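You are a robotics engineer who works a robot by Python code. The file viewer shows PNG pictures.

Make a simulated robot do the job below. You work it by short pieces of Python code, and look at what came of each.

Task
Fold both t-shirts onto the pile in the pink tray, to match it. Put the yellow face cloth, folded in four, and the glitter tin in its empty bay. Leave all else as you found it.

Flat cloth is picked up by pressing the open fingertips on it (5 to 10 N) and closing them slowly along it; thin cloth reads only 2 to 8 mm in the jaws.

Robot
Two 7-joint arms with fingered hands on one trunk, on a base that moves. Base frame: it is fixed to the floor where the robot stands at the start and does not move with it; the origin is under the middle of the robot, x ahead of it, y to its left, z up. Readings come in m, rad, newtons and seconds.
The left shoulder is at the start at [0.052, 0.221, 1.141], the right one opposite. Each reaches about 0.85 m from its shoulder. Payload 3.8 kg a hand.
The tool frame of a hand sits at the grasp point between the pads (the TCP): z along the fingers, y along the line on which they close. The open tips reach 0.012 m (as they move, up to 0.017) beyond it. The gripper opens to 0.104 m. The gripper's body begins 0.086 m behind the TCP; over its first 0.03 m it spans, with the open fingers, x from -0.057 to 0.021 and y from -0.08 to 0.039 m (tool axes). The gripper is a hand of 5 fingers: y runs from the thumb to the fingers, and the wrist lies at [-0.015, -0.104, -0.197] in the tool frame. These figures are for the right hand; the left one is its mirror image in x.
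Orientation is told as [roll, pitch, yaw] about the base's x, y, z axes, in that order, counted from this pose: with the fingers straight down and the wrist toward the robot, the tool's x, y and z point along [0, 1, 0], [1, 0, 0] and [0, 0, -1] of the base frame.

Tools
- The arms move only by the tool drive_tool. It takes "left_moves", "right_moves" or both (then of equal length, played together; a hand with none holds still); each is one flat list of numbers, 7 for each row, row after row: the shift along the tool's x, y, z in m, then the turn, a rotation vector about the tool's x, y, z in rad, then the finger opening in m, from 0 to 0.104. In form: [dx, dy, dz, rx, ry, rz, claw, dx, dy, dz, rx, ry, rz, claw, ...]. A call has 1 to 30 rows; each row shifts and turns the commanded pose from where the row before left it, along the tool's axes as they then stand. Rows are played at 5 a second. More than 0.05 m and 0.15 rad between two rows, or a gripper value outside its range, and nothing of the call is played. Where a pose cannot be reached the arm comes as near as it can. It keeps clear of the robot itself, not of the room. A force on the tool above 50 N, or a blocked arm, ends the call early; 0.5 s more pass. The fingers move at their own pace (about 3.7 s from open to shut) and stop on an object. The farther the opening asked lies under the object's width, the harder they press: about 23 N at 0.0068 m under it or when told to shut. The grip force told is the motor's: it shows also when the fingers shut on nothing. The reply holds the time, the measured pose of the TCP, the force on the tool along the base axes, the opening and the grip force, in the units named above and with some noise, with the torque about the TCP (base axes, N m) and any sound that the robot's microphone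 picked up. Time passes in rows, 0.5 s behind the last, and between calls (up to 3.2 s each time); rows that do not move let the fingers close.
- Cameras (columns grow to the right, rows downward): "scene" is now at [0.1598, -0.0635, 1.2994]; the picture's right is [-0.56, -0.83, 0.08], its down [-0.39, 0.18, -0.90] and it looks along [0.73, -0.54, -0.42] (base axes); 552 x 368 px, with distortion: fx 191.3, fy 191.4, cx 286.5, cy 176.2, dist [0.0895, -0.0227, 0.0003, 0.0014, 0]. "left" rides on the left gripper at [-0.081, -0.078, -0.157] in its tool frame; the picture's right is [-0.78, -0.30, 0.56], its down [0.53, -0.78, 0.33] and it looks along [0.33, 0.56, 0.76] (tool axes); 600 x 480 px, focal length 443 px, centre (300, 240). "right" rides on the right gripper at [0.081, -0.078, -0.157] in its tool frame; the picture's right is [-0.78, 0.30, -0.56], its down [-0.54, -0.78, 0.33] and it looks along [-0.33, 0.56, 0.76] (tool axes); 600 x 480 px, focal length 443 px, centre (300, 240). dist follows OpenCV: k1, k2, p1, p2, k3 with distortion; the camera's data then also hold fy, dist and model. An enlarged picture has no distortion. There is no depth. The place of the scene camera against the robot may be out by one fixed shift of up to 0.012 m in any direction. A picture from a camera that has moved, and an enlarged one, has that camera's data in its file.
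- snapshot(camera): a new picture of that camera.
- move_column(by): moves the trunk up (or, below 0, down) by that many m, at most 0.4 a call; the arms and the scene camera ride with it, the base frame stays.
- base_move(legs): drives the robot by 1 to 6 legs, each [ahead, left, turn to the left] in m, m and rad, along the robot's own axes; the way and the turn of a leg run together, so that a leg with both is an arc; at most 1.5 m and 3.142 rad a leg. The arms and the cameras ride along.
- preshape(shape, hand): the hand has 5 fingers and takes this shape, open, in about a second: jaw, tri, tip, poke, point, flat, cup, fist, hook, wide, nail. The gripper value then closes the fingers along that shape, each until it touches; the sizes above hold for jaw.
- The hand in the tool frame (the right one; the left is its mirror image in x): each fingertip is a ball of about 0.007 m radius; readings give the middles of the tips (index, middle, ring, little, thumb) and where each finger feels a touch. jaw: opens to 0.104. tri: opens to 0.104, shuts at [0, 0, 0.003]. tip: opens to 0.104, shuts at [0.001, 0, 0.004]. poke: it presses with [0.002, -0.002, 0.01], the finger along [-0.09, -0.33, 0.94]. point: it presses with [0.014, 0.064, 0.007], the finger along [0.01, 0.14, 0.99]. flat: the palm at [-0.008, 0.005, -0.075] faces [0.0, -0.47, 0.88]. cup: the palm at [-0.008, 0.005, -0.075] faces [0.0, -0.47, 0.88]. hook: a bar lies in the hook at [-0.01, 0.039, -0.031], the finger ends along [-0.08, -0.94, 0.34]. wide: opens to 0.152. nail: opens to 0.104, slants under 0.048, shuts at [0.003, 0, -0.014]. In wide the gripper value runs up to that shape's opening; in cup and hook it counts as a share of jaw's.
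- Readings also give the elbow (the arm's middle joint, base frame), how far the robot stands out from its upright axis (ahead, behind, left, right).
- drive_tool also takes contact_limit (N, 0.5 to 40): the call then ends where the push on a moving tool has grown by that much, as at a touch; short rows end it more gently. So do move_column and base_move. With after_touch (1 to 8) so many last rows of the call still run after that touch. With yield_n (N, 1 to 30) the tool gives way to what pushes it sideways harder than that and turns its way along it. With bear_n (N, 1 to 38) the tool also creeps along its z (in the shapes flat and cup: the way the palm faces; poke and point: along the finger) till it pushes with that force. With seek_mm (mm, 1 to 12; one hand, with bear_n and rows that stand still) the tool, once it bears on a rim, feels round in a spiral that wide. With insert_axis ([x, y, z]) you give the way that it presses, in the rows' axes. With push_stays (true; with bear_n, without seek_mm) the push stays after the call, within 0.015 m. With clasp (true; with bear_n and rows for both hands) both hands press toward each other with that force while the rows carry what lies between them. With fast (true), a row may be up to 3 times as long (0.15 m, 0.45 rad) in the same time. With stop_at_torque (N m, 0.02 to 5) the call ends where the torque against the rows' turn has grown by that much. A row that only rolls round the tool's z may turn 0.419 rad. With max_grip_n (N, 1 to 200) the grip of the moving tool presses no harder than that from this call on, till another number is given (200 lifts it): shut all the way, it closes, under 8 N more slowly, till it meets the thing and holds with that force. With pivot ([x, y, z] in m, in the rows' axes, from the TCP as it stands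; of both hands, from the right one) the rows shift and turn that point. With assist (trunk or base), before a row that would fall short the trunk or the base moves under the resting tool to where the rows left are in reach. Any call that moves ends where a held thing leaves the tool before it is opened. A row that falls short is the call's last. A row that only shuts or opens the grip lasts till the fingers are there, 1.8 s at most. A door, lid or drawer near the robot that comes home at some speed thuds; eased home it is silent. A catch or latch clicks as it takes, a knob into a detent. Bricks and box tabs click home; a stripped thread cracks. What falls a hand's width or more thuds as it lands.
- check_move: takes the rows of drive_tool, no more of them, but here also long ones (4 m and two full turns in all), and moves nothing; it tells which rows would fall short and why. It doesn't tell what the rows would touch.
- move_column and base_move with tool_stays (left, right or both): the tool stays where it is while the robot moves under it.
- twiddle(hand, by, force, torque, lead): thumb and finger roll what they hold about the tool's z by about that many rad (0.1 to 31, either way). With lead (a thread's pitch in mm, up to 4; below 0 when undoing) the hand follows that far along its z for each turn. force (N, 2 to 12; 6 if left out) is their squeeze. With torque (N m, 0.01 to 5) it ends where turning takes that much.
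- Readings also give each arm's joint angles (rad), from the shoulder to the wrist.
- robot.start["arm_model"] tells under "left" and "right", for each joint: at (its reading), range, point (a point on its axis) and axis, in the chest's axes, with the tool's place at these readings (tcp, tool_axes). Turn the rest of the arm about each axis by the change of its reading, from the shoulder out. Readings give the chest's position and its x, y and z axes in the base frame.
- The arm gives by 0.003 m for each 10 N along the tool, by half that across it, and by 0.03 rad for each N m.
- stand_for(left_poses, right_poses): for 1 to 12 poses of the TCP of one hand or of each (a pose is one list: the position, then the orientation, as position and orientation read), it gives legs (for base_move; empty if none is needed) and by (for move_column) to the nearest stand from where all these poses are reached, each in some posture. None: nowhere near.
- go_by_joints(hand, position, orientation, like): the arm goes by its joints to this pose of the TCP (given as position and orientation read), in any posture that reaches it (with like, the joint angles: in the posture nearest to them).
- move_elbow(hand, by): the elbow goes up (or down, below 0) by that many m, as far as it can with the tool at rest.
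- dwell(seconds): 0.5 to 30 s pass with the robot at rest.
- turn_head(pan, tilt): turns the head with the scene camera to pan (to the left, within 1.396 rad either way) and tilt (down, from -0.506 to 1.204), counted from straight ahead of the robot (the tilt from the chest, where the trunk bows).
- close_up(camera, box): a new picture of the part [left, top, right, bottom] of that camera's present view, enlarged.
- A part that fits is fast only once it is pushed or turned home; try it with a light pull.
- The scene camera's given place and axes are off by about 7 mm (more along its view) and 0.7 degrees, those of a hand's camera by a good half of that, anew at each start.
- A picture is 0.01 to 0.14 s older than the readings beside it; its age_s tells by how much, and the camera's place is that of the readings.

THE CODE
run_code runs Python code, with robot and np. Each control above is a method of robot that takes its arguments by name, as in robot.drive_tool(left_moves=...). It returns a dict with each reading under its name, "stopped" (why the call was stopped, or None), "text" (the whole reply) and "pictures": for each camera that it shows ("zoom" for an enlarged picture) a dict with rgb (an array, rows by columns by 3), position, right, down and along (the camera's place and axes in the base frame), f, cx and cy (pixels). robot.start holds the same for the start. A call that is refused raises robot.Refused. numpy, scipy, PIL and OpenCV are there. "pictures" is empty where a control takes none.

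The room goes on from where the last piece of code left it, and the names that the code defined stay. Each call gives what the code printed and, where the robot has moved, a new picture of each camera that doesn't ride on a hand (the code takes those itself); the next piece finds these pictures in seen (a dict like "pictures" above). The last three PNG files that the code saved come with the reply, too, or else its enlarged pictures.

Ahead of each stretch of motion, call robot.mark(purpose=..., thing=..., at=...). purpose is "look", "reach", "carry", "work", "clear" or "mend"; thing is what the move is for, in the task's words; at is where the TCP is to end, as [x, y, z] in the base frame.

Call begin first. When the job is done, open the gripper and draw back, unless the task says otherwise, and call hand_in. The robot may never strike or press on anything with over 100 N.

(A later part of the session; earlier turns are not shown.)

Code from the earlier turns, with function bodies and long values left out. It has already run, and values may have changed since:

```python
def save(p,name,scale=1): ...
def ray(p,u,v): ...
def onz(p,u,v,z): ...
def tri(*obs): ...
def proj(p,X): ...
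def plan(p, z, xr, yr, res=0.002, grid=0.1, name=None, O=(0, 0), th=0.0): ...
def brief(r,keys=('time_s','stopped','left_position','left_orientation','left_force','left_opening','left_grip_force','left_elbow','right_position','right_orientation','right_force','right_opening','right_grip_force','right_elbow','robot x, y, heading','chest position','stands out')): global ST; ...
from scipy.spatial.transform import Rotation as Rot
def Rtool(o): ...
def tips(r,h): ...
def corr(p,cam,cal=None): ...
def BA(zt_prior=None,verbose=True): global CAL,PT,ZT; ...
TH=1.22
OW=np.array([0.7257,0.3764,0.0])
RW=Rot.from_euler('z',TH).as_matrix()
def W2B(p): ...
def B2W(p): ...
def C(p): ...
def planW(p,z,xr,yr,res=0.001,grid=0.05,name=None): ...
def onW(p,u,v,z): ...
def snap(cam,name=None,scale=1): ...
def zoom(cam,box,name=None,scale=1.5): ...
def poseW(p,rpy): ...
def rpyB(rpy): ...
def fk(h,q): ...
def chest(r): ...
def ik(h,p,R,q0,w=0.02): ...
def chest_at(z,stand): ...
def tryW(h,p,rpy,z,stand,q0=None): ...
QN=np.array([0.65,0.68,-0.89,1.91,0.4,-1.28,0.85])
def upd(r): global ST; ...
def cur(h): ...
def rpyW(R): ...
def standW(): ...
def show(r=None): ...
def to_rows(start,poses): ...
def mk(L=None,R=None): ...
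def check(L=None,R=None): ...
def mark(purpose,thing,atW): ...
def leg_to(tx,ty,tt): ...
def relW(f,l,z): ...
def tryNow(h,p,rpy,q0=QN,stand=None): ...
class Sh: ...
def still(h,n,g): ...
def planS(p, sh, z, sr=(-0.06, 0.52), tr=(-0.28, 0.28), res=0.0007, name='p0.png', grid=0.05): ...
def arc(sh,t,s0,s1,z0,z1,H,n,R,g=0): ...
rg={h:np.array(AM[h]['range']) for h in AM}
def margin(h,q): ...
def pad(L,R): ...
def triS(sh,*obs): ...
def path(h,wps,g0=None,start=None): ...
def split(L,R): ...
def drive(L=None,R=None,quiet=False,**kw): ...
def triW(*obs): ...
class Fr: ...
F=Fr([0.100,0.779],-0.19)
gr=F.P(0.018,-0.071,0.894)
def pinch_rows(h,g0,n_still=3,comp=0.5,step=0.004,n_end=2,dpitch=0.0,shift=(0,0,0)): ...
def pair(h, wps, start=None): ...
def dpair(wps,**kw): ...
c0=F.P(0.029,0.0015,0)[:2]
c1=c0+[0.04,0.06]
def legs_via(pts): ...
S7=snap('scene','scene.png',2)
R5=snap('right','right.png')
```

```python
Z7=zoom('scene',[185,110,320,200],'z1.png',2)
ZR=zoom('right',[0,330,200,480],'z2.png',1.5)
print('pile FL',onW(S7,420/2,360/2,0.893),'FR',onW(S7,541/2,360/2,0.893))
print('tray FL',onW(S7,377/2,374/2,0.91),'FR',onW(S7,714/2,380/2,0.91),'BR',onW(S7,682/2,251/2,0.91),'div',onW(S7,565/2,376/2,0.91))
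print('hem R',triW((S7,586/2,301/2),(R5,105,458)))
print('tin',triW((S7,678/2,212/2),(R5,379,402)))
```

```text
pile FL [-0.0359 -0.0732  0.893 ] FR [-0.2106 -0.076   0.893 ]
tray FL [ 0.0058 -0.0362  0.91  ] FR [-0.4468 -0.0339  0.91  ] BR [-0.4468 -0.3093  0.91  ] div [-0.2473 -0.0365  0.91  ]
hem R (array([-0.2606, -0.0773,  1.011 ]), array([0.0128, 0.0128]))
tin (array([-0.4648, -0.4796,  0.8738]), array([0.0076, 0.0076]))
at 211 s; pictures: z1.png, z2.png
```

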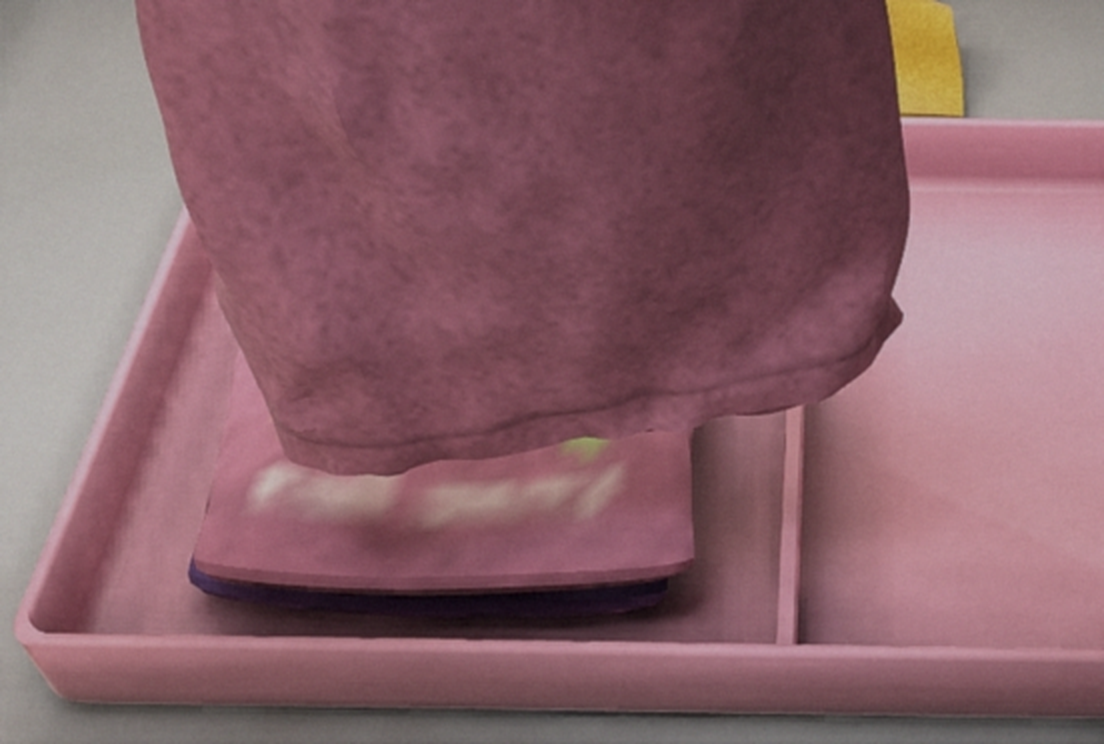

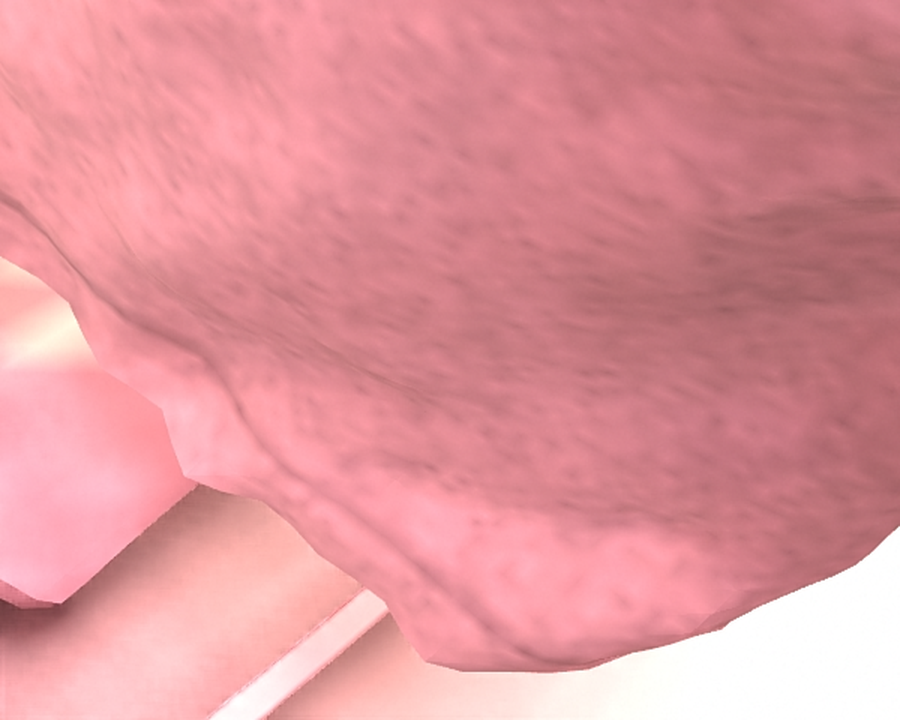

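```python
print(triW((Z7,690/2,425/2),(ZR,185/1.5,475/1.5)))
print(triW((Z7,812/2,404/2),(ZR,425/1.5,660/1.5)))
print('pile FR top',triW((Z7,693/2,558/2),(ZR,60/1.5,602/1.5)))
for u,v in((197,560),(693,558),(440,578)): print(onW(Z7,u/2,v/2,0.9))
# hem assuming it hangs in the plane Y=-0.09
for u,v in((285,455),(385,473),(690,425),(812,404),(900,318)):
    o,d=ray(C(Z7),u/2,v/2); o=B2W(o); d=d@RW; print(o+d*(-0.09-o[1])/d[1])
```

```text
(array([-0.2112, -0.073 ,  0.975 ]), array([0.0038, 0.0038]))
(array([-0.2511, -0.0842,  0.973 ]), array([0.0017, 0.0017]))
pile FR top (array([-0.2094, -0.0725,  0.9079]), array([0.0021, 0.0021]))
[-0.0371 -0.0749  0.9   ]
[-0.2106 -0.0788  0.9   ]
[-0.1235 -0.0685  0.9   ]
[-0.0751 -0.09    0.9391]
[-0.1069 -0.09    0.9305]
[-0.2126 -0.09    0.9566]
[-0.2525 -0.09    0.9673]
[-0.2794 -0.09    1.0055]
at 211 s; pictures: none, as the robot has not moved
```

```python
def pair(h,wps,dzz=0.002):
    sg=1 if h=='left' else -1
    return path(h,[(n,Fr(c,y).P(0,sg*hg,z-sg*dzz),[0,pt,y-sg*al],g) for n,c,z,y,hg,al,pt,g in wps],g0=0)
yy=-1.552; xx=-0.124
w=[(8,(xx,-0.283),1.15,yy,0.072,0.47,-0.35,0),(3,(xx,-0.283),1.115,yy,0.072,0.47,-0.4,0),(4,(xx,-0.228),1.052,yy,0.072,0.47,-0.45,0),(4,(xx,-0.16),0.992,yy,0.072,0.47,-0.45,0)]
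check(pair('left',w+[(4,(xx,-0.088),0.93,yy,0.072,0.47,-0.45,0)]),pair('right',w+[(4,(xx,-0.088),0.93,yy,0.072,0.47,-0.45,0)]))
dpair(w)
S5=zoom('scene',[170,80,340,210],'z3.png',2)
R5=snap('right','right.png');L5=snap('left','left.png')
```

```text
every row is in reach
left fingertips at the last pose, as now bent (base frame): [[0.793, 0.284, 0.93], [0.803, 0.298, 0.929], [0.81, 0.314, 0.929], [0.819, 0.328, 0.942], [0.783, 0.299, 0.925]]
right fingertips at the last pose, as now bent (base frame): [[0.754, 0.17, 0.933], [0.748, 0.151, 0.932], [0.748, 0.134, 0.934], [0.747, 0.119, 0.945], [0.74, 0.159, 0.93]]
t 215.2 stopped None stand [-0.2646  0.3739 -1.554 ] chest z 1.2463
  left [-0.0519 -0.1571  0.9903] rpy [-0.004 -0.453 -2.021] F [-0.6 -0.  -0.3] open 0.0056 grip 13.9 elb [0.22 0.27 1.15]
  right [-0.1957 -0.16    0.9944] rpy [ 0.002 -0.449 -1.082] F [ 0.4 -0.5  0. ] open 0.0022 grip 13.9 elb [-0.6   0.11  1.12]
  | left joints allow a turn about the tool's z of: [0.0, -1.92] | right joints allow a turn about the tool's z of: [1.92, -0.698]
at 216 s; pictures: scene, z3.png, right.png, left.png
```

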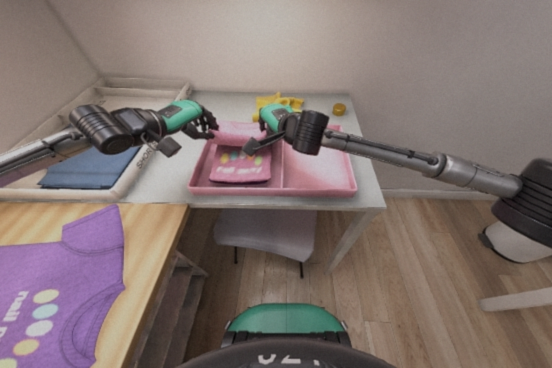

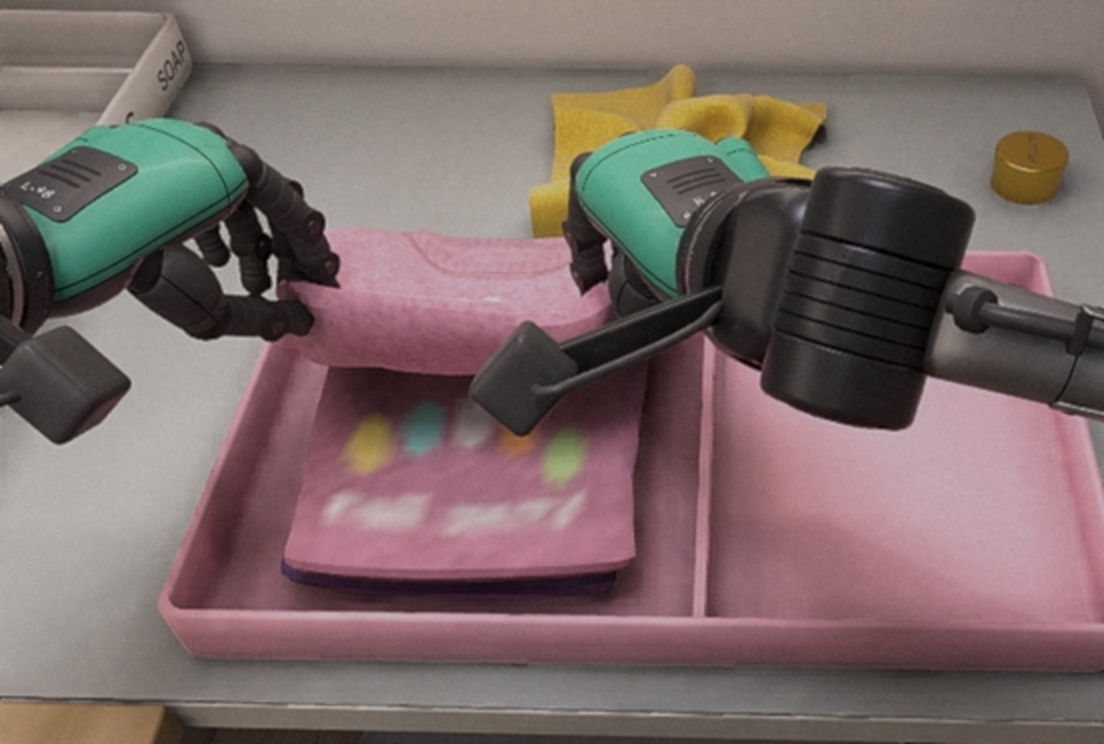

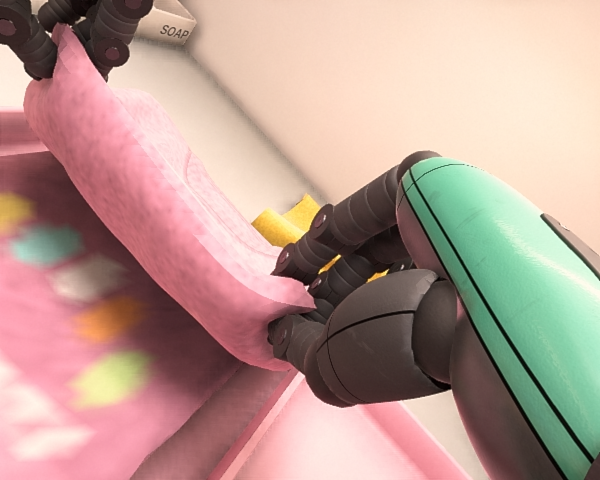

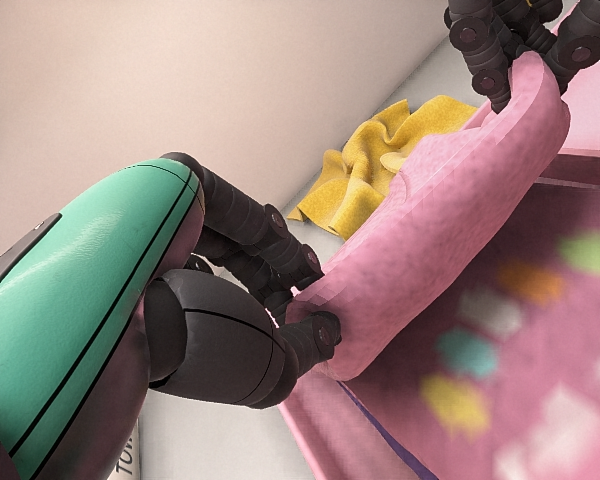

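```python
ZR=zoom('right',[80,60,320,300],'z1.png',1.6)
ZL=zoom('left',[340,70,540,250],'z2.png',1.6)
Z7=zoom('scene',[205,108,280,158],'z3.png',2)
print(onW(S5,415/2,235/2,0.93),onW(S5,500/2,272/2,0.93),onW(S5,345/2,230/2,0.93))
```

```text
[-0.0657 -0.2971  0.93  ] [-0.1218 -0.263   0.93  ] [-0.0225 -0.3013  0.93  ]
at 216 s; pictures: z1.png, z2.png, z3.png
```

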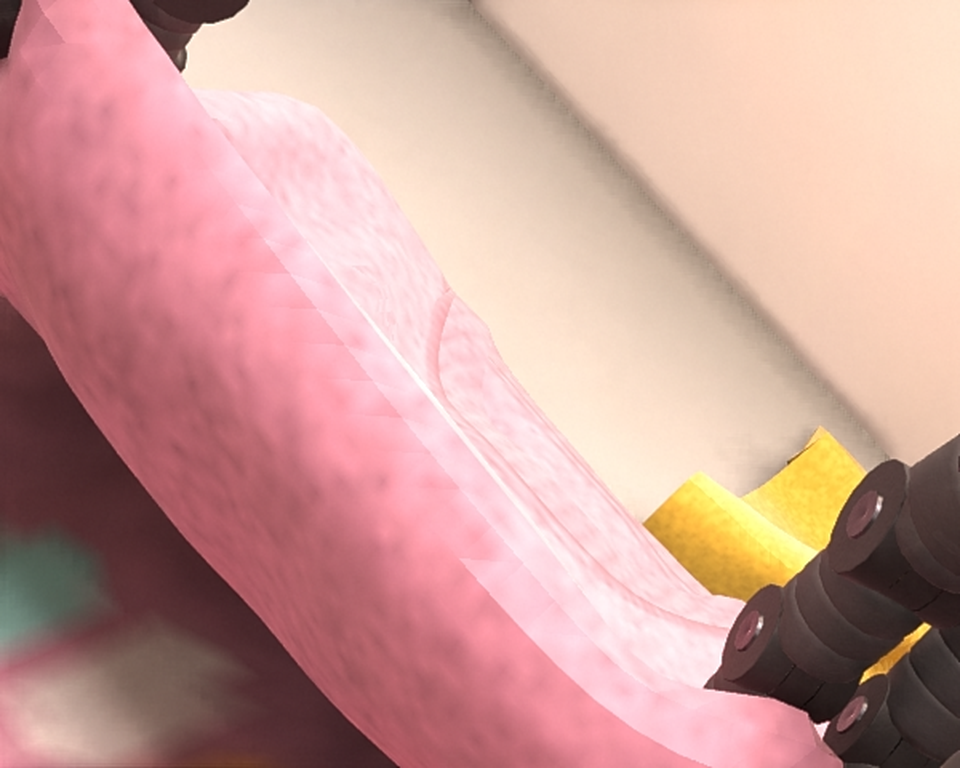

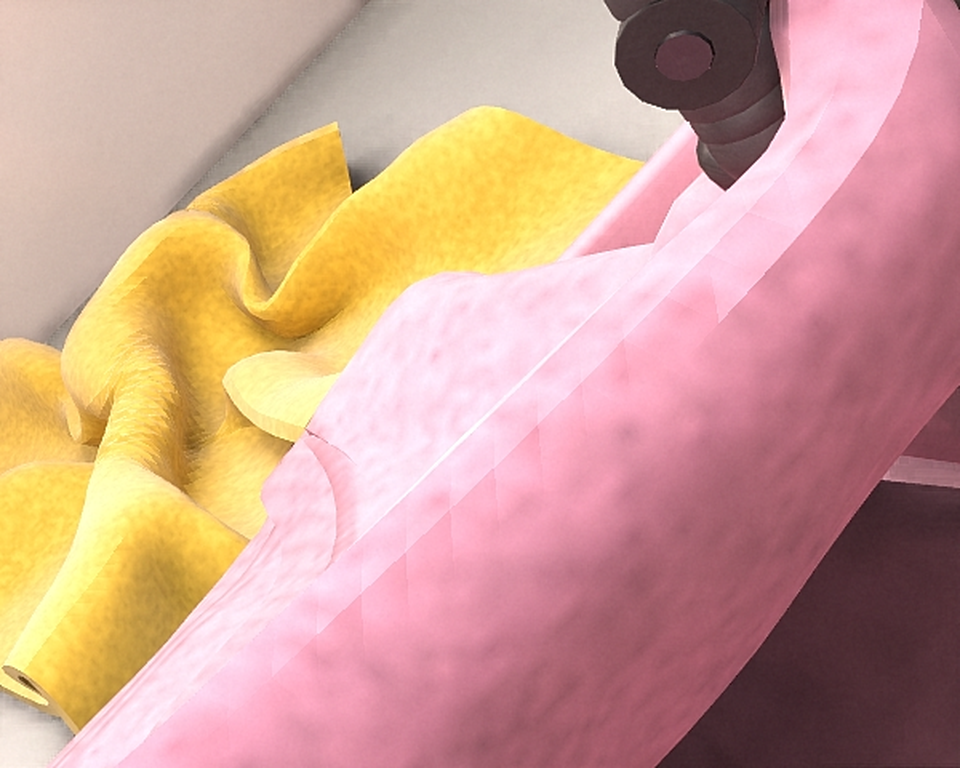

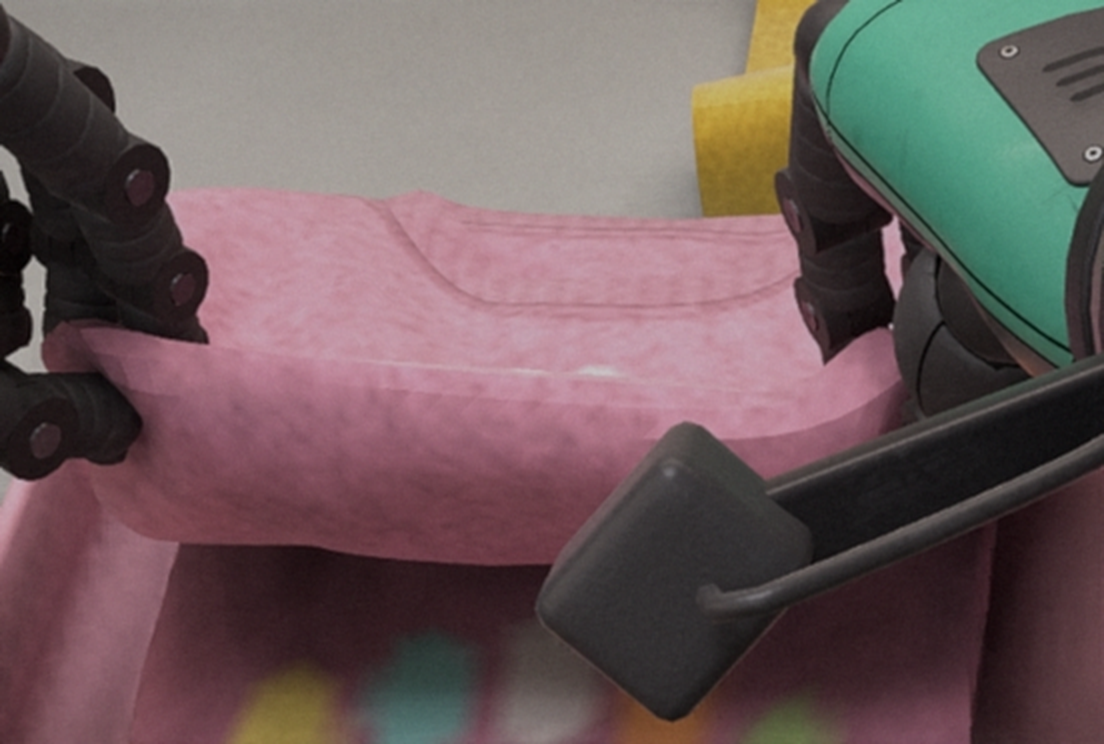

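```python
dpair([(4,(xx,-0.108),0.958,yy,0.072,0.47,-0.45,0),(4,(xx,-0.082),0.932,yy,0.072,0.47,-0.45,0)])
S5=zoom('scene',[170,90,340,220],'z3.png',2)
R5=snap('right','right.png');L5=snap('left','left.png')
```

```text
t 217.9 stopped None stand [-0.2646  0.3739 -1.554 ] chest z 1.2469
  left [-0.0517 -0.0815  0.9311] rpy [ 0.006 -0.452 -2.022] F [-0.5 -0.5  1. ] open 0.0056 grip 14.4 elb [0.23 0.33 1.15]
  right [-0.1956 -0.084   0.9344] rpy [-0.004 -0.45  -1.082] F [ 0.2 -1.4  2.5] open 0.0022 grip 14.0 elb [-0.61  0.15  1.08]
  | left joints allow a turn about the tool's z of: [0.175, -2.443] | right joints allow a turn about the tool's z of: [1.745, -1.222]
at 219 s; pictures: scene, z3.png, right.png, left.png
```

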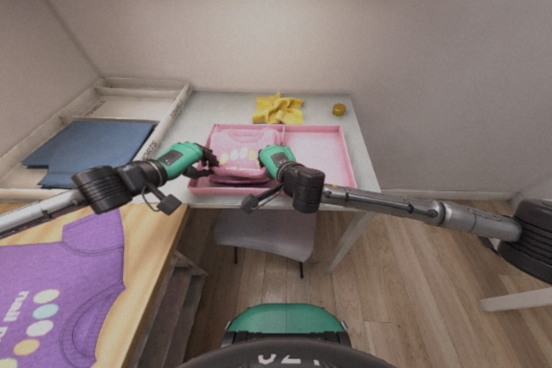

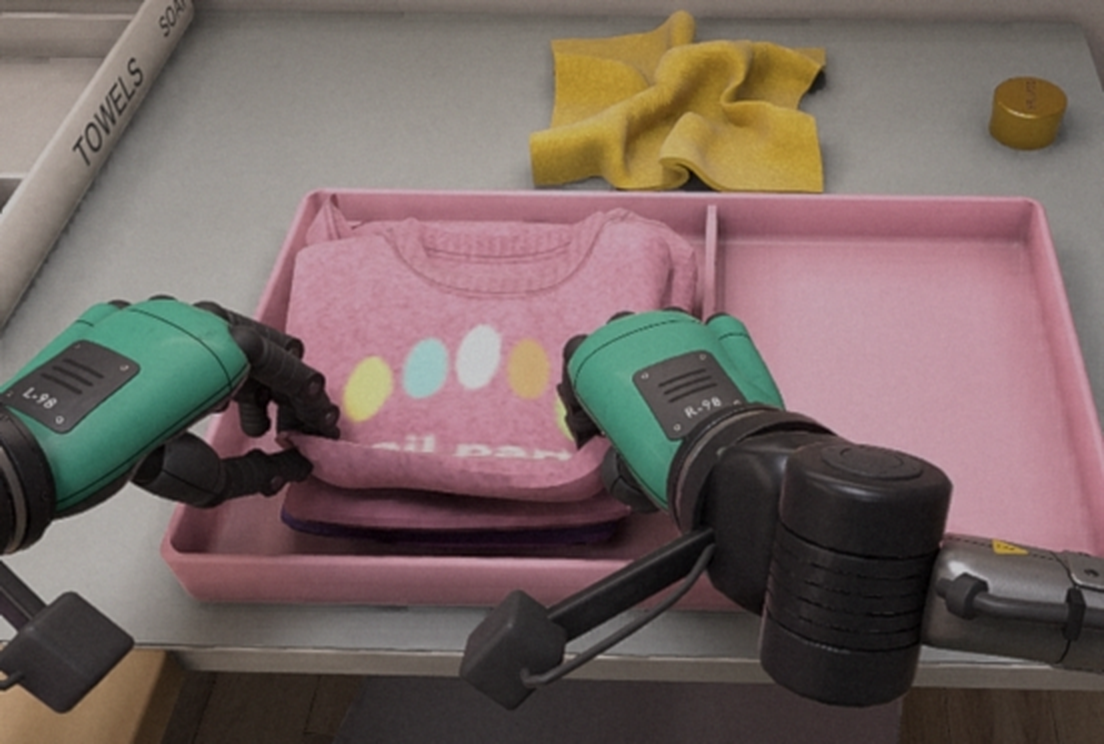

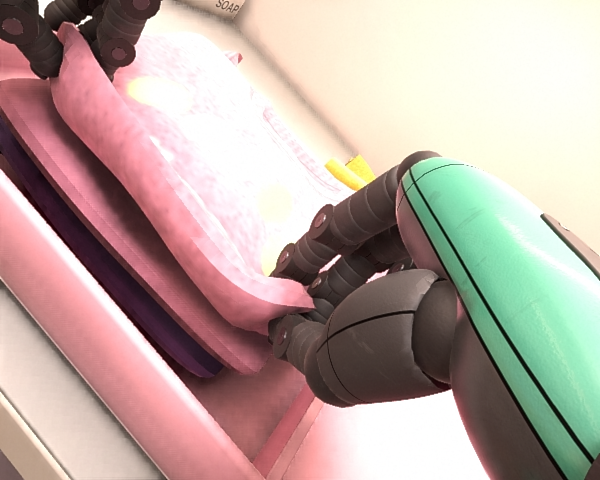

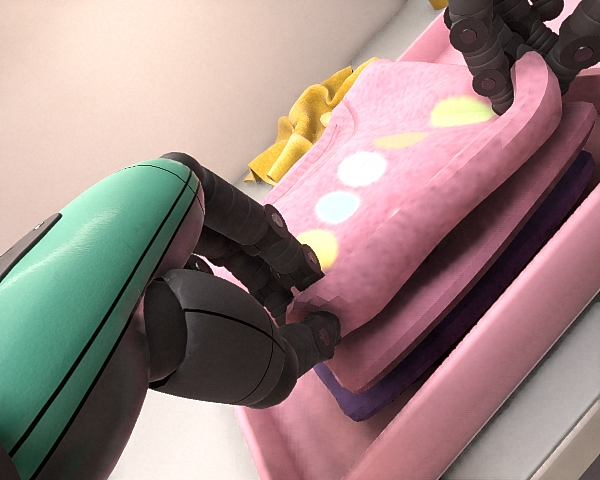

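```python
mark('clear','pink t-shirt',[-0.26,-0.03,1.02])
dpair([(3,(xx,-0.073),0.935,yy,0.073,0.47,-0.42,0),(5,(xx,-0.062),0.94,yy,0.079,0.47,-0.22,0.032),(3,(xx,-0.05),0.96,yy,0.087,0.47,-0.1,0.04),(5,(xx-0.02,-0.035),1.03,yy,0.15,0.47,0.0,0.045)])
S5=zoom('scene',[180,100,320,205],'z3.png',2)
R5=snap('right','right.png');L5=snap('left','left.png')
```

```text
t 222.5 stopped None stand [-0.2646  0.3739 -1.554 ] chest z 1.2465
  left [ 0.0058 -0.0326  1.0276] rpy [-0.005  0.004 -2.02 ] F [-0.4  0.1  0. ] open 0.0448 grip 0.0 elb [0.25 0.33 1.23]
  right [-0.2951 -0.0374  1.0315] rpy [ 0.002  0.002 -1.084] F [ 0.2 -0.2  0. ] open 0.0437 grip 0.1 elb [-0.67  0.14  1.16]
  | left joints allow a turn about the tool's z of: [3.316, -2.443] | right joints allow a turn about the tool's z of: [2.094, -3.665]
at 223 s; pictures: scene, z3.png, right.png, left.png
```

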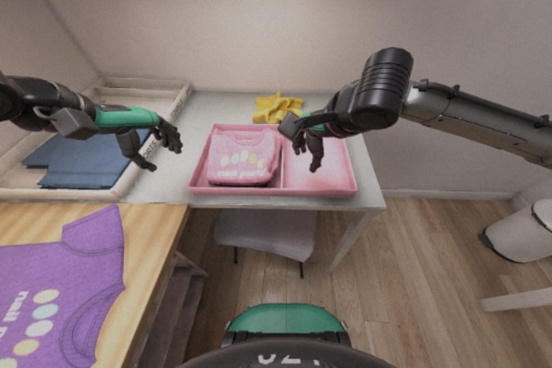

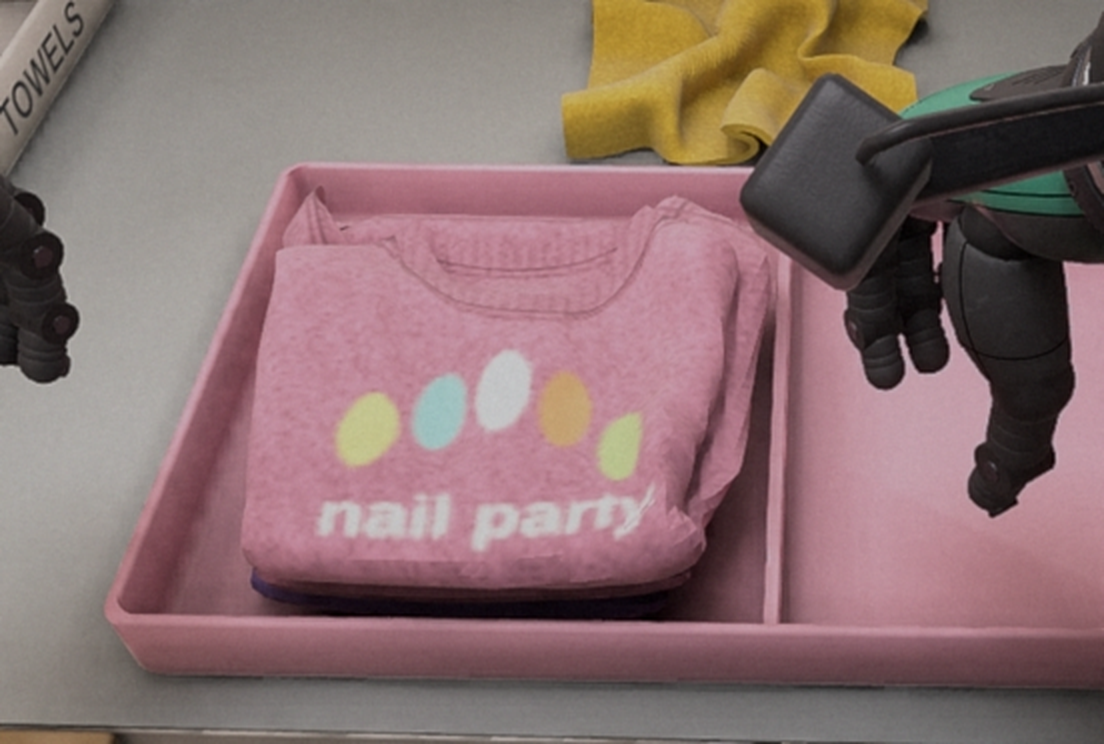

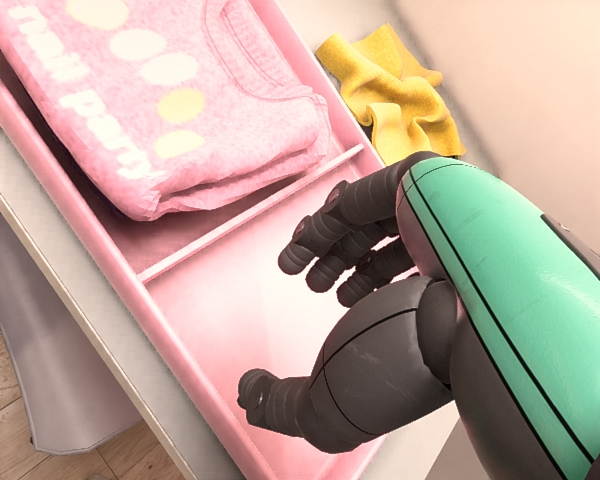

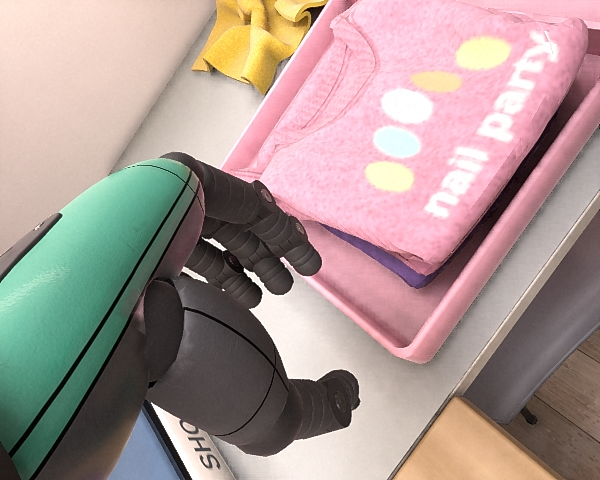

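```python
print('oval white',triW((S5,504/2,388/2),(L5,406,105),(R5,168,70)))
print('oval L',triW((S5,366/2,430/2),(L5,389,174)))
print('oval orange',triW((S5,565/2,410/2),(L5,436,82),(R5,181,104)))
print('collar R',triW((S5,672/2,200/2),(R5,312,93)))
print('hem R',triW((S5,770/2,270/2),(R5,325,152)))
print('hem L tip',triW((S5,320/2,187/2),(L5,232,172)))
def planT(p,z,yr=(-0.33,0.0),xr=(-0.3,0.05),res=0.0004,name='p0.png',grid=0.05):
    # up = -Y', left = +X'
    return plan(C(p),z,(-yr[1],-yr[0]),xr,res,grid,name,O=OW[:2],th=TH-np.pi/2)
planT(S5,0.925)
ZY1=zoom('right',[300,10,480,170],'z1.png',1.6)
ZY2=zoom('left',[170,0,350,110],'z2.png',1.6)
```

```text
oval white (array([-0.1314, -0.1244,  0.9443]), array([0.0037, 0.0014, 0.0031]))
oval L (array([-0.0831, -0.1052,  0.9411]), array([0.0007, 0.0007]))
oval orange (array([-0.1557, -0.1194,  0.939 ]), array([0.0039, 0.0008, 0.0033]))
collar R (array([-0.2093, -0.1294,  1.0337]), array([0.0011, 0.0011]))
hem R (array([-0.2457, -0.0756,  1.0571]), array([0.0052, 0.0052]))
hem L tip (array([-0.0211, -0.2719,  0.926 ]), array([0.0021, 0.0021]))
at 223 s; pictures: p0.png, z1.png, z2.png
```

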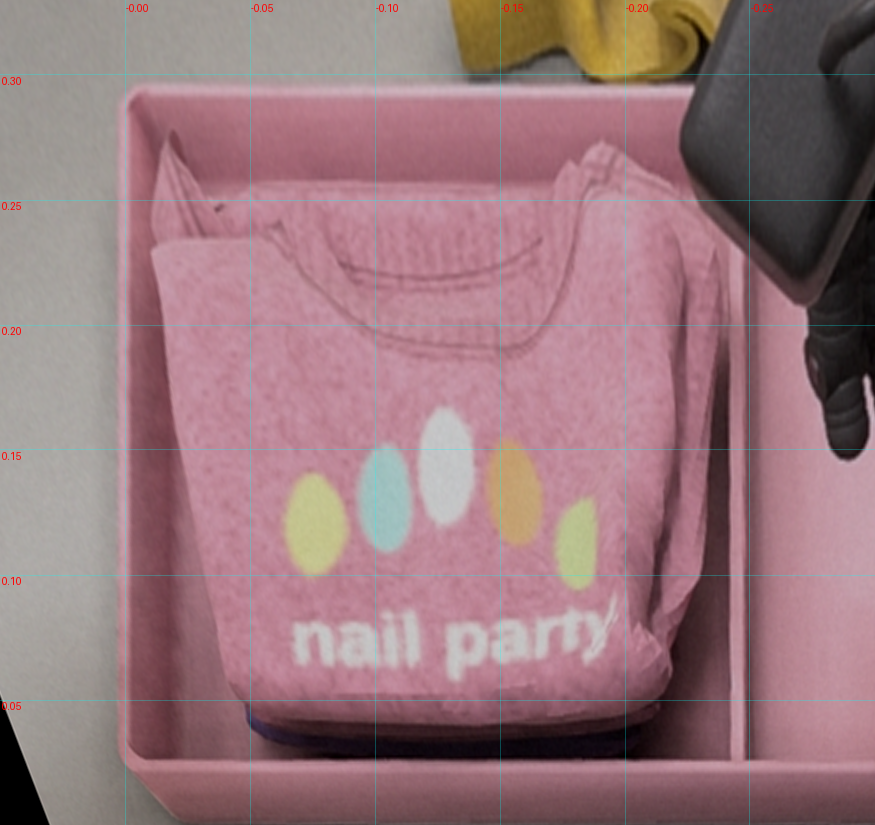

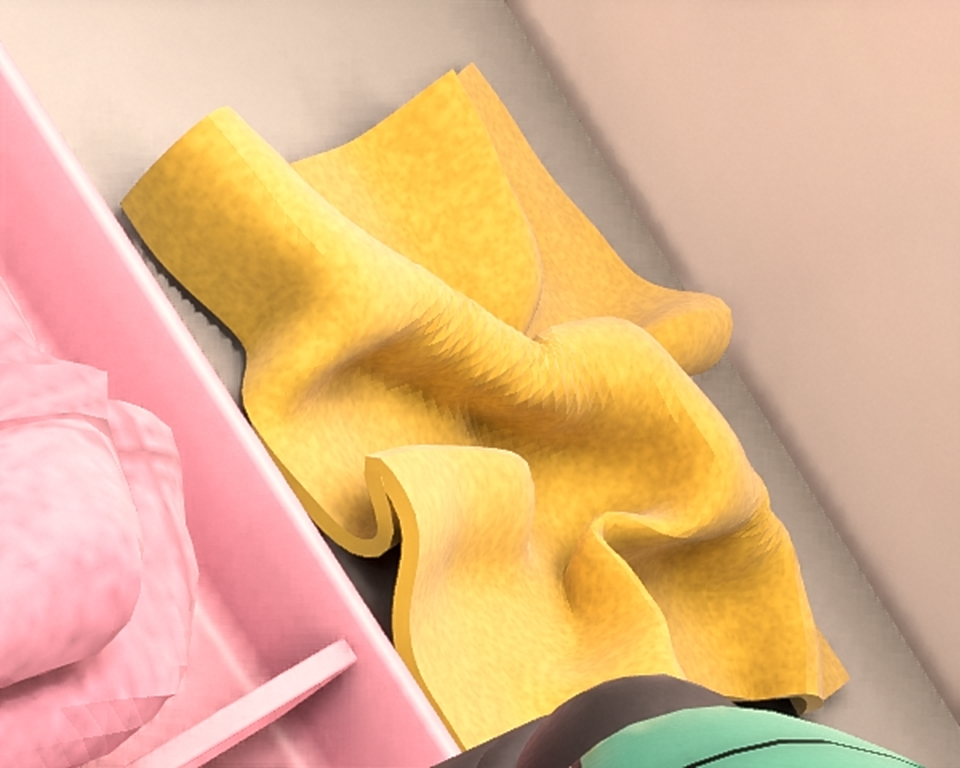

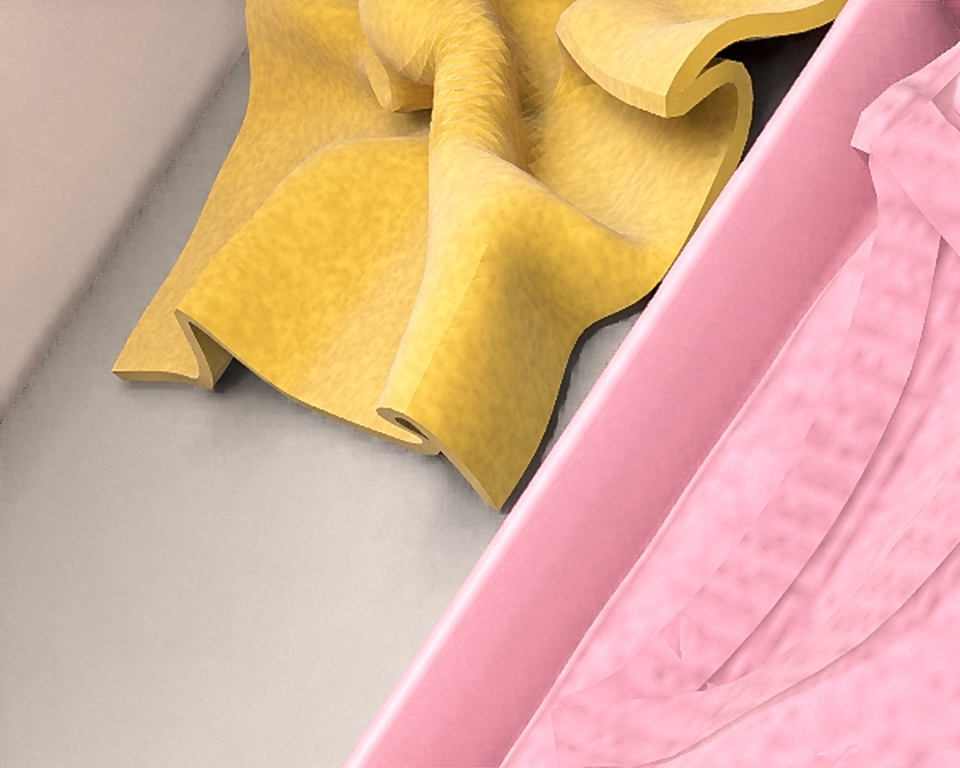

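```python
PU=Fr([0.0533,0.2435],0.093)
yp=PU.yaw-np.pi/2
gl=PU.P(0.402,0.088,0.88); gr=PU.P(0.06,0.088,0.885); print(gl,gr)
def best(h,p,rpy,st,seeds=None):
    o=None
    for q0 in seeds or (QN,np.array([1.1,0.13,-0.35,0.9,1.0,-1.6,-1.2]),np.array([0.5,0.9,-1.2,2.0,-0.3,-1.0,1.8])):
        q,e,er,el=tryNow(h,p,rpy,q0,stand=st); sc=margin(h,q)-100*e-10*er
        if o is None or sc>o[0]: o=(sc,q,e,el)
    return o
for st in [(-0.25,0.62,-0.7),(-0.25,0.70,-0.7),(-0.25,0.62,-0.95),(-0.25,0.70,-0.95),(-0.25,0.78,-0.95),(-0.25,0.70,-1.15),(-0.25,0.78,-1.15)]:
    out=[]
    for h,p in(('left',gl),('right',gr),('left',gl+[0,0,0.15]),('right',gr+[0,0,0.15])):
        sc,q,e,el=best(h,p,[0,0,yp],st); out.append((round(float(sc),2),round(float(q[3]),2)))
    print(st,out)
```

```text
[0.4454 0.3685 0.88  ] [0.1049 0.3367 0.885 ]
(-0.25, 0.62, -0.7) [(-1.51, 0.2), (0.12, 1.55), (0.18, 0.26), (0.01, 1.68)]
(-0.25, 0.7, -0.7) [(-4.82, 0.19), (0.22, 1.51), (-2.95, 0.2), (0.01, 1.65)]
(-0.25, 0.62, -0.95) [(0.74, 0.78), (0.16, 1.32), (0.63, 1.0), (0.01, 1.47)]
(-0.25, 0.7, -0.95) [(-0.77, 0.21), (0.28, 1.25), (0.51, 0.55), (0.02, 1.4)]
(-0.25, 0.78, -0.95) [(-4.49, 0.2), (0.35, 1.1), (-2.6, 0.2), (0.15, 1.26)]
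(-0.25, 0.7, -1.15) [(0.71, 0.74), (0.06, 1.03), (0.68, 0.98), (0.04, 1.2)]
(-0.25, 0.78, -1.15) [(-1.39, 0.2), (0.05, 0.78), (0.3, 0.35), (0.08, 0.99)]
at 223 s; pictures: none, as the robot has not moved
```

```python
for st in [(-0.25,0.64,-0.95),(-0.24,0.66,-1.0),(-0.24,0.68,-1.05)]:
    print(st)
    for h,p,rp in(('left',gl,[0,0,yp]),('right',gr,[0,0,yp]),('left',gl+[-0.03,0,0.15],[0,0,yp+0.15]),('right',gr+[-0.03,-0.03,0.15],[0,0,yp+0.15])):
        sc,q,e,el=best(h,p,rp,st); print('  ',h,round(float(sc),2),np.round(q,2),np.round(el,2))
print(rg['right'].T)
```

```text
(-0.25, 0.64, -0.95)
   left 0.63 [ 0.93  0.5  -0.13  0.67  0.93 -1.17 -0.95] [0.18 0.66 1.1 ]
   right 0.19 [ 0.78 -0.17 -1.13  1.31 -0.07 -1.81  1.56] [-0.24  0.38  1.04]
   left 0.73 [ 0.99  0.85 -0.54  1.22  1.18 -1.26 -0.32] [0.22 0.73 1.14]
   right 0.01 [ 0.65 -0.34 -0.7   1.66 -0.47 -1.99  0.89] [-0.23  0.42  1.03]
(-0.24, 0.66, -1.0)
   left 0.73 [ 0.86  0.52 -0.08  0.77  0.9  -1.18 -0.89] [0.19 0.67 1.09]
   right 0.23 [ 0.79 -0.17 -1.14  1.31 -0.06 -1.78  1.52] [-0.24  0.4   1.04]
   left 0.75 [ 0.96  0.9  -0.54  1.27  1.19 -1.24 -0.25] [0.23 0.74 1.15]
   right 0.02 [ 0.71 -0.28 -0.74  1.64 -0.34 -1.98  0.92] [-0.23  0.42  1.04]
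(-0.24, 0.68, -1.05)
   left 0.72 [ 0.85  0.55 -0.06  0.76  0.9  -1.16 -0.87] [0.19 0.68 1.09]
   right 0.2 [ 0.84 -0.19 -1.16  1.24 -0.01 -1.72  1.5 ] [-0.25  0.41  1.05]
   left 0.76 [ 0.95  0.93 -0.53  1.26  1.19 -1.23 -0.23] [0.24 0.75 1.15]
   right 0.08 [ 0.75 -0.29 -0.73  1.57 -0.31 -1.93  0.91] [-0.24  0.44  1.05]
[[-1.1519 -0.4014 -2.5656  0.0349 -2.8623 -2.0071 -3.002 ]
 [ 2.9671  2.5656  2.5656  2.5133  2.8623  2.0071  3.002 ]]
at 223 s; pictures: none, as the robot has not moved
```

```python
mark('reach','purple t-shirt, left fold line',gr)
upd(robot.base_move(legs=legs_via([(-0.243,0.665,-1.02)]))); show()
upd(robot.turn_head(pan=0.35,tilt=0.85))
ypr=-1.32
Lp=path('left',[(8,gl+[-0.02,0.02,0.08],[0,0,yp],0.046),(3,gl+[0,0,0.045],None,0.046)])
Rp=path('right',[(8,gr+[0,0.0,0.075],[0,0,ypr+0.1],0.046),(3,gr+[0,0,0.045],[0,0,ypr],0.046)])
r=check(Lp+path('left',[(2,gl,None,None)],start=Lp[-1][:2]),Rp+path('right',[(2,gr,None,None)],start=Rp[-1][:2]))
if 'every row' in r['text']:
    drive(L=Lp,R=Rp)
    R5=snap('right','right.png');L5=snap('left','left.png'); S5=snap('scene','scene.png',2)
```

```text
t 225.3 stopped None stand [-0.2436  0.6681 -1.012 ] chest z 1.2466
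  left [0.2011 0.4513 1.0273] rpy [-0.003  0.004 -1.485] F [-0.7 -0.4  0.1] open 0.0448 grip 0.1 elb [0.23 0.89 1.23]
  right [-0.0552  0.2936  1.0315] rpy [ 0.002  0.    -0.548] F [ 0.  -0.4 -0.1] open 0.0437 grip 0.1 elb [-0.46  0.25  1.16]
every row is in reach
left fingertips at the last pose, as now bent (base frame): [[0.559, 0.908, 0.876], [0.564, 0.924, 0.876], [0.569, 0.94, 0.88], [0.575, 0.954, 0.892], [0.504, 0.929, 0.877]]
right fingertips at the last pose, as now bent (base frame): [[0.475, 0.594, 0.881], [0.475, 0.577, 0.881], [0.473, 0.56, 0.885], [0.473, 0.545, 0.897], [0.416, 0.594, 0.882]]
t 229.2 stopped None stand [-0.2435  0.6679 -1.012 ] chest z 1.246
  left [0.4455 0.368  0.9243] rpy [-0.003  0.    -1.484] F [-0.3 -0.6  0.9] open 0.0448 grip 0.0 elb [0.23 0.71 1.13]
  right [0.1048 0.3366 0.93  ] rpy [ 0.002  0.002 -1.319] F [ 0.3 -0.5  0.2] open 0.0444 grip 0.0 elb [-0.25  0.33  1.11]
  | left joints allow a turn about the tool's z of: [0.349, -2.269] | right joints allow a turn about the tool's z of: [0.873, -2.793]
at 229 s; pictures: scene, right.png, left.png, scene.png
```

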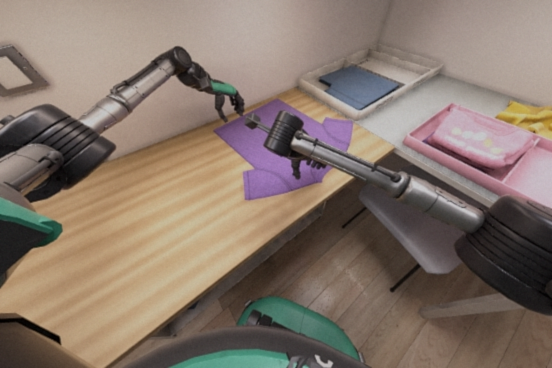

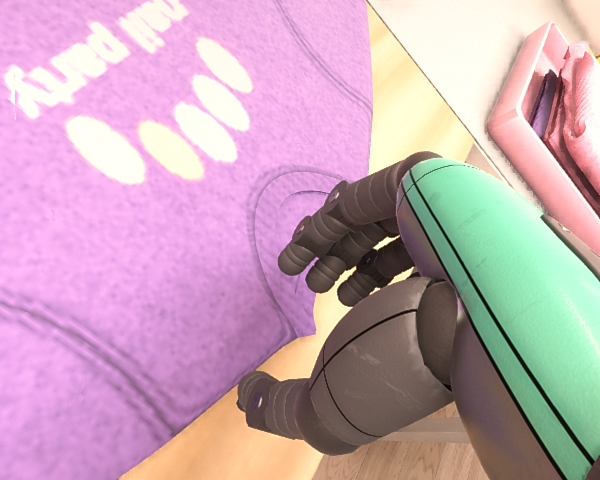

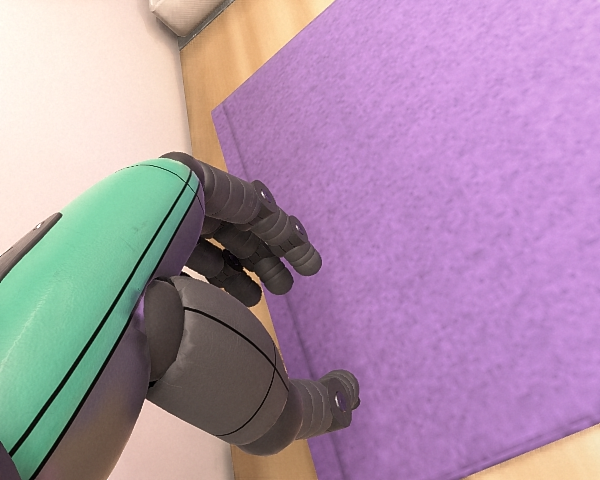

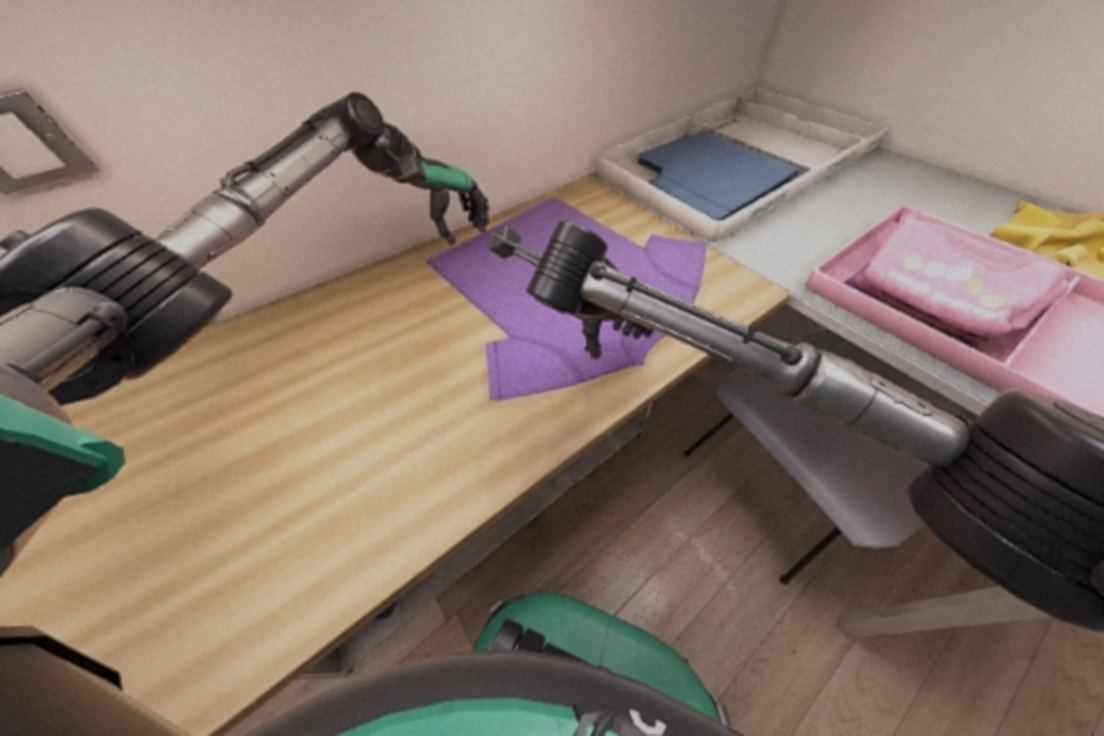

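```python
eL=[PU.inv(onW(L5,u,v,0.872)) for u,v in((468,479),(599,425),(212,111),(316,478))]; print(eL)
eR=[PU.inv(onW(R5,u,v,0.877)) for u,v in((315,335),(175,437))]; print(eR)
```

```text
[array([0.386 , 0.1619]), array([0.3311, 0.1615]), array([ 0.4526, -0.1593]), array([0.4571, 0.1377])]
[array([0.018 , 0.0577]), array([0.0583, 0.1429])]
at 229 s; pictures: none, as the robot has not moved
```

```python
ZZ=zoom('scene',[200,80,440,240],'z1.png',2)
print('hemL',onW(S5,427/2,262/2,0.875),'was 0.4788 0.4466')
print('hemR',onW(S5,555/2,197/2,0.875),'was 0.5048 0.1225')
print('sleeveL tip',onW(S5,490/2,400/2,0.875),'was 0.1443 0.508')
print('inner corner',onW(S5,790/2,291/2,0.872))
print('R cam inner',onW(R5,475,140,0.872), onW(R5,367,0,0.872))
```

```text
hemL [0.4845 0.4473 0.875 ] was 0.4788 0.4466
hemR [0.5123 0.125  0.875 ] was 0.5048 0.1225
sleeveL tip [0.1465 0.512  0.875 ] was 0.1443 0.508
inner corner [ 0.0124 -0.0025  0.872 ]
R cam inner [ 0.0242 -0.0007  0.872 ] [ 0.1992 -0.0069  0.872 ]
at 229 s; pictures: z1.png
```

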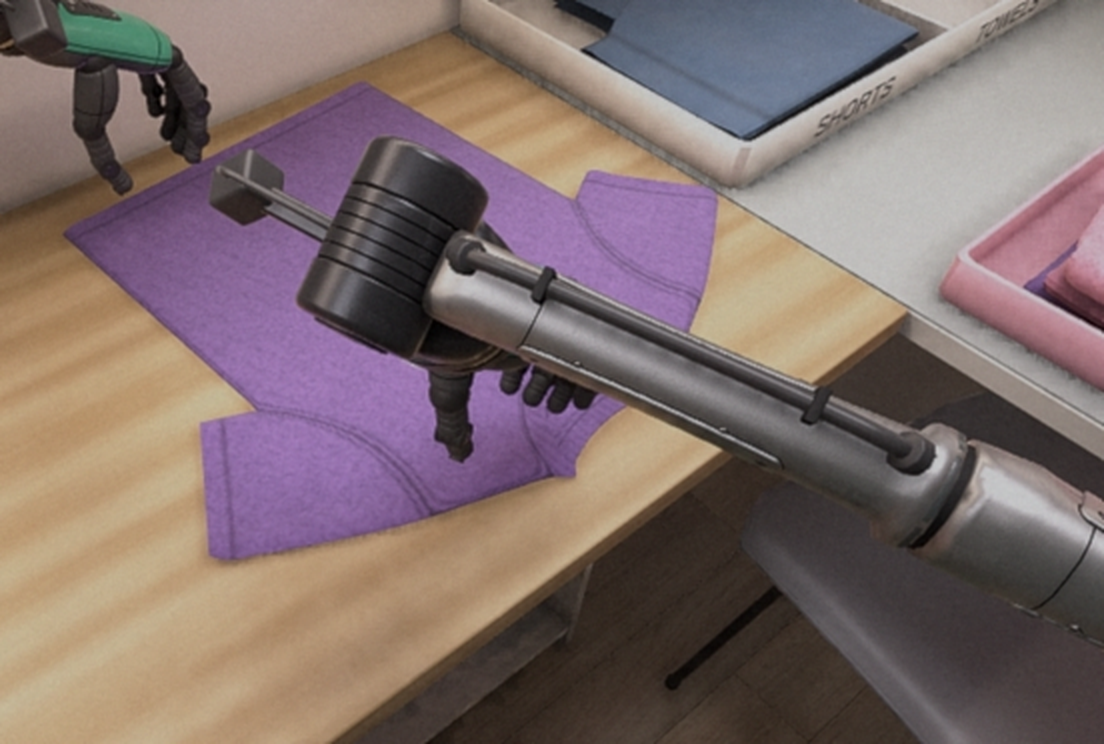

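```python
gl=PU.P(0.414,0.087,0.882); gr=PU.P(0.074,0.09,0.891)
drive(L=path('left',[(2,gl+[0,0,0.018],None,0.048),(2,gl,None,0.048)]),R=path('right',[(2,gr+[0,0,0.018],None,0.048),(2,gr,None,0.048)]),quiet=True)
mark('work','purple t-shirt, pinch the fold line',gr)
drive(L=pinch_rows('left',0.048,7,comp=0.0,n_end=3),R=pinch_rows('right',0.048,7,comp=0.0,n_end=3),bear_n=7,max_grip_n=14)
for h in('left','right'): print(ST[h+'_fingertips'],PU.inv(cur(h)[0]))
R5=snap('right','right.png');L5=snap('left','left.png')
ZZ=zoom('scene',[200,80,380,220],'z1.png',2)
```

```text
t 235.7 stopped None stand [-0.2436  0.668  -1.012 ] chest z 1.246
  left [0.456  0.3674 0.8728] rpy [-0.002 -0.01  -1.482] F [-1.3 -1.1  7.9] open 0.0133 grip 13.5 elb [0.22 0.68 1.13]
  right [0.1185 0.34   0.8829] rpy [ 0.002 -0.005 -1.319] F [ 0.4 -0.9  5.6] open 0.0126 grip 14.2 elb [-0.23  0.34  1.12]
  | left_mean force: [0.62, -0.68, 5.71] | right_mean force: [1.34, 0.15, 5.94] | left joints allow a turn about the tool's z of: [0.175, -1.92] | right joints allow a turn about the tool's z of: [0.698, -2.443]
[[-0.0063, 0.0123, 0.0028], [0.0103, 0.0134, 0.0021], [0.0279, 0.0095, 0.0005], [0.0426, 0.0111, -0.0121], [-0.002, -0.0044, 0.0004]] [0.4125 0.0859]
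[[0.006, 0.0137, 0.0024], [-0.0112, 0.014, 0.003], [-0.0273, 0.0101, -0.0005], [-0.043, 0.0113, -0.0119], [0.0007, -0.0019, 0.0001]] [0.0739 0.09  ]
at 236 s; pictures: scene, right.png, left.png, z1.png
```

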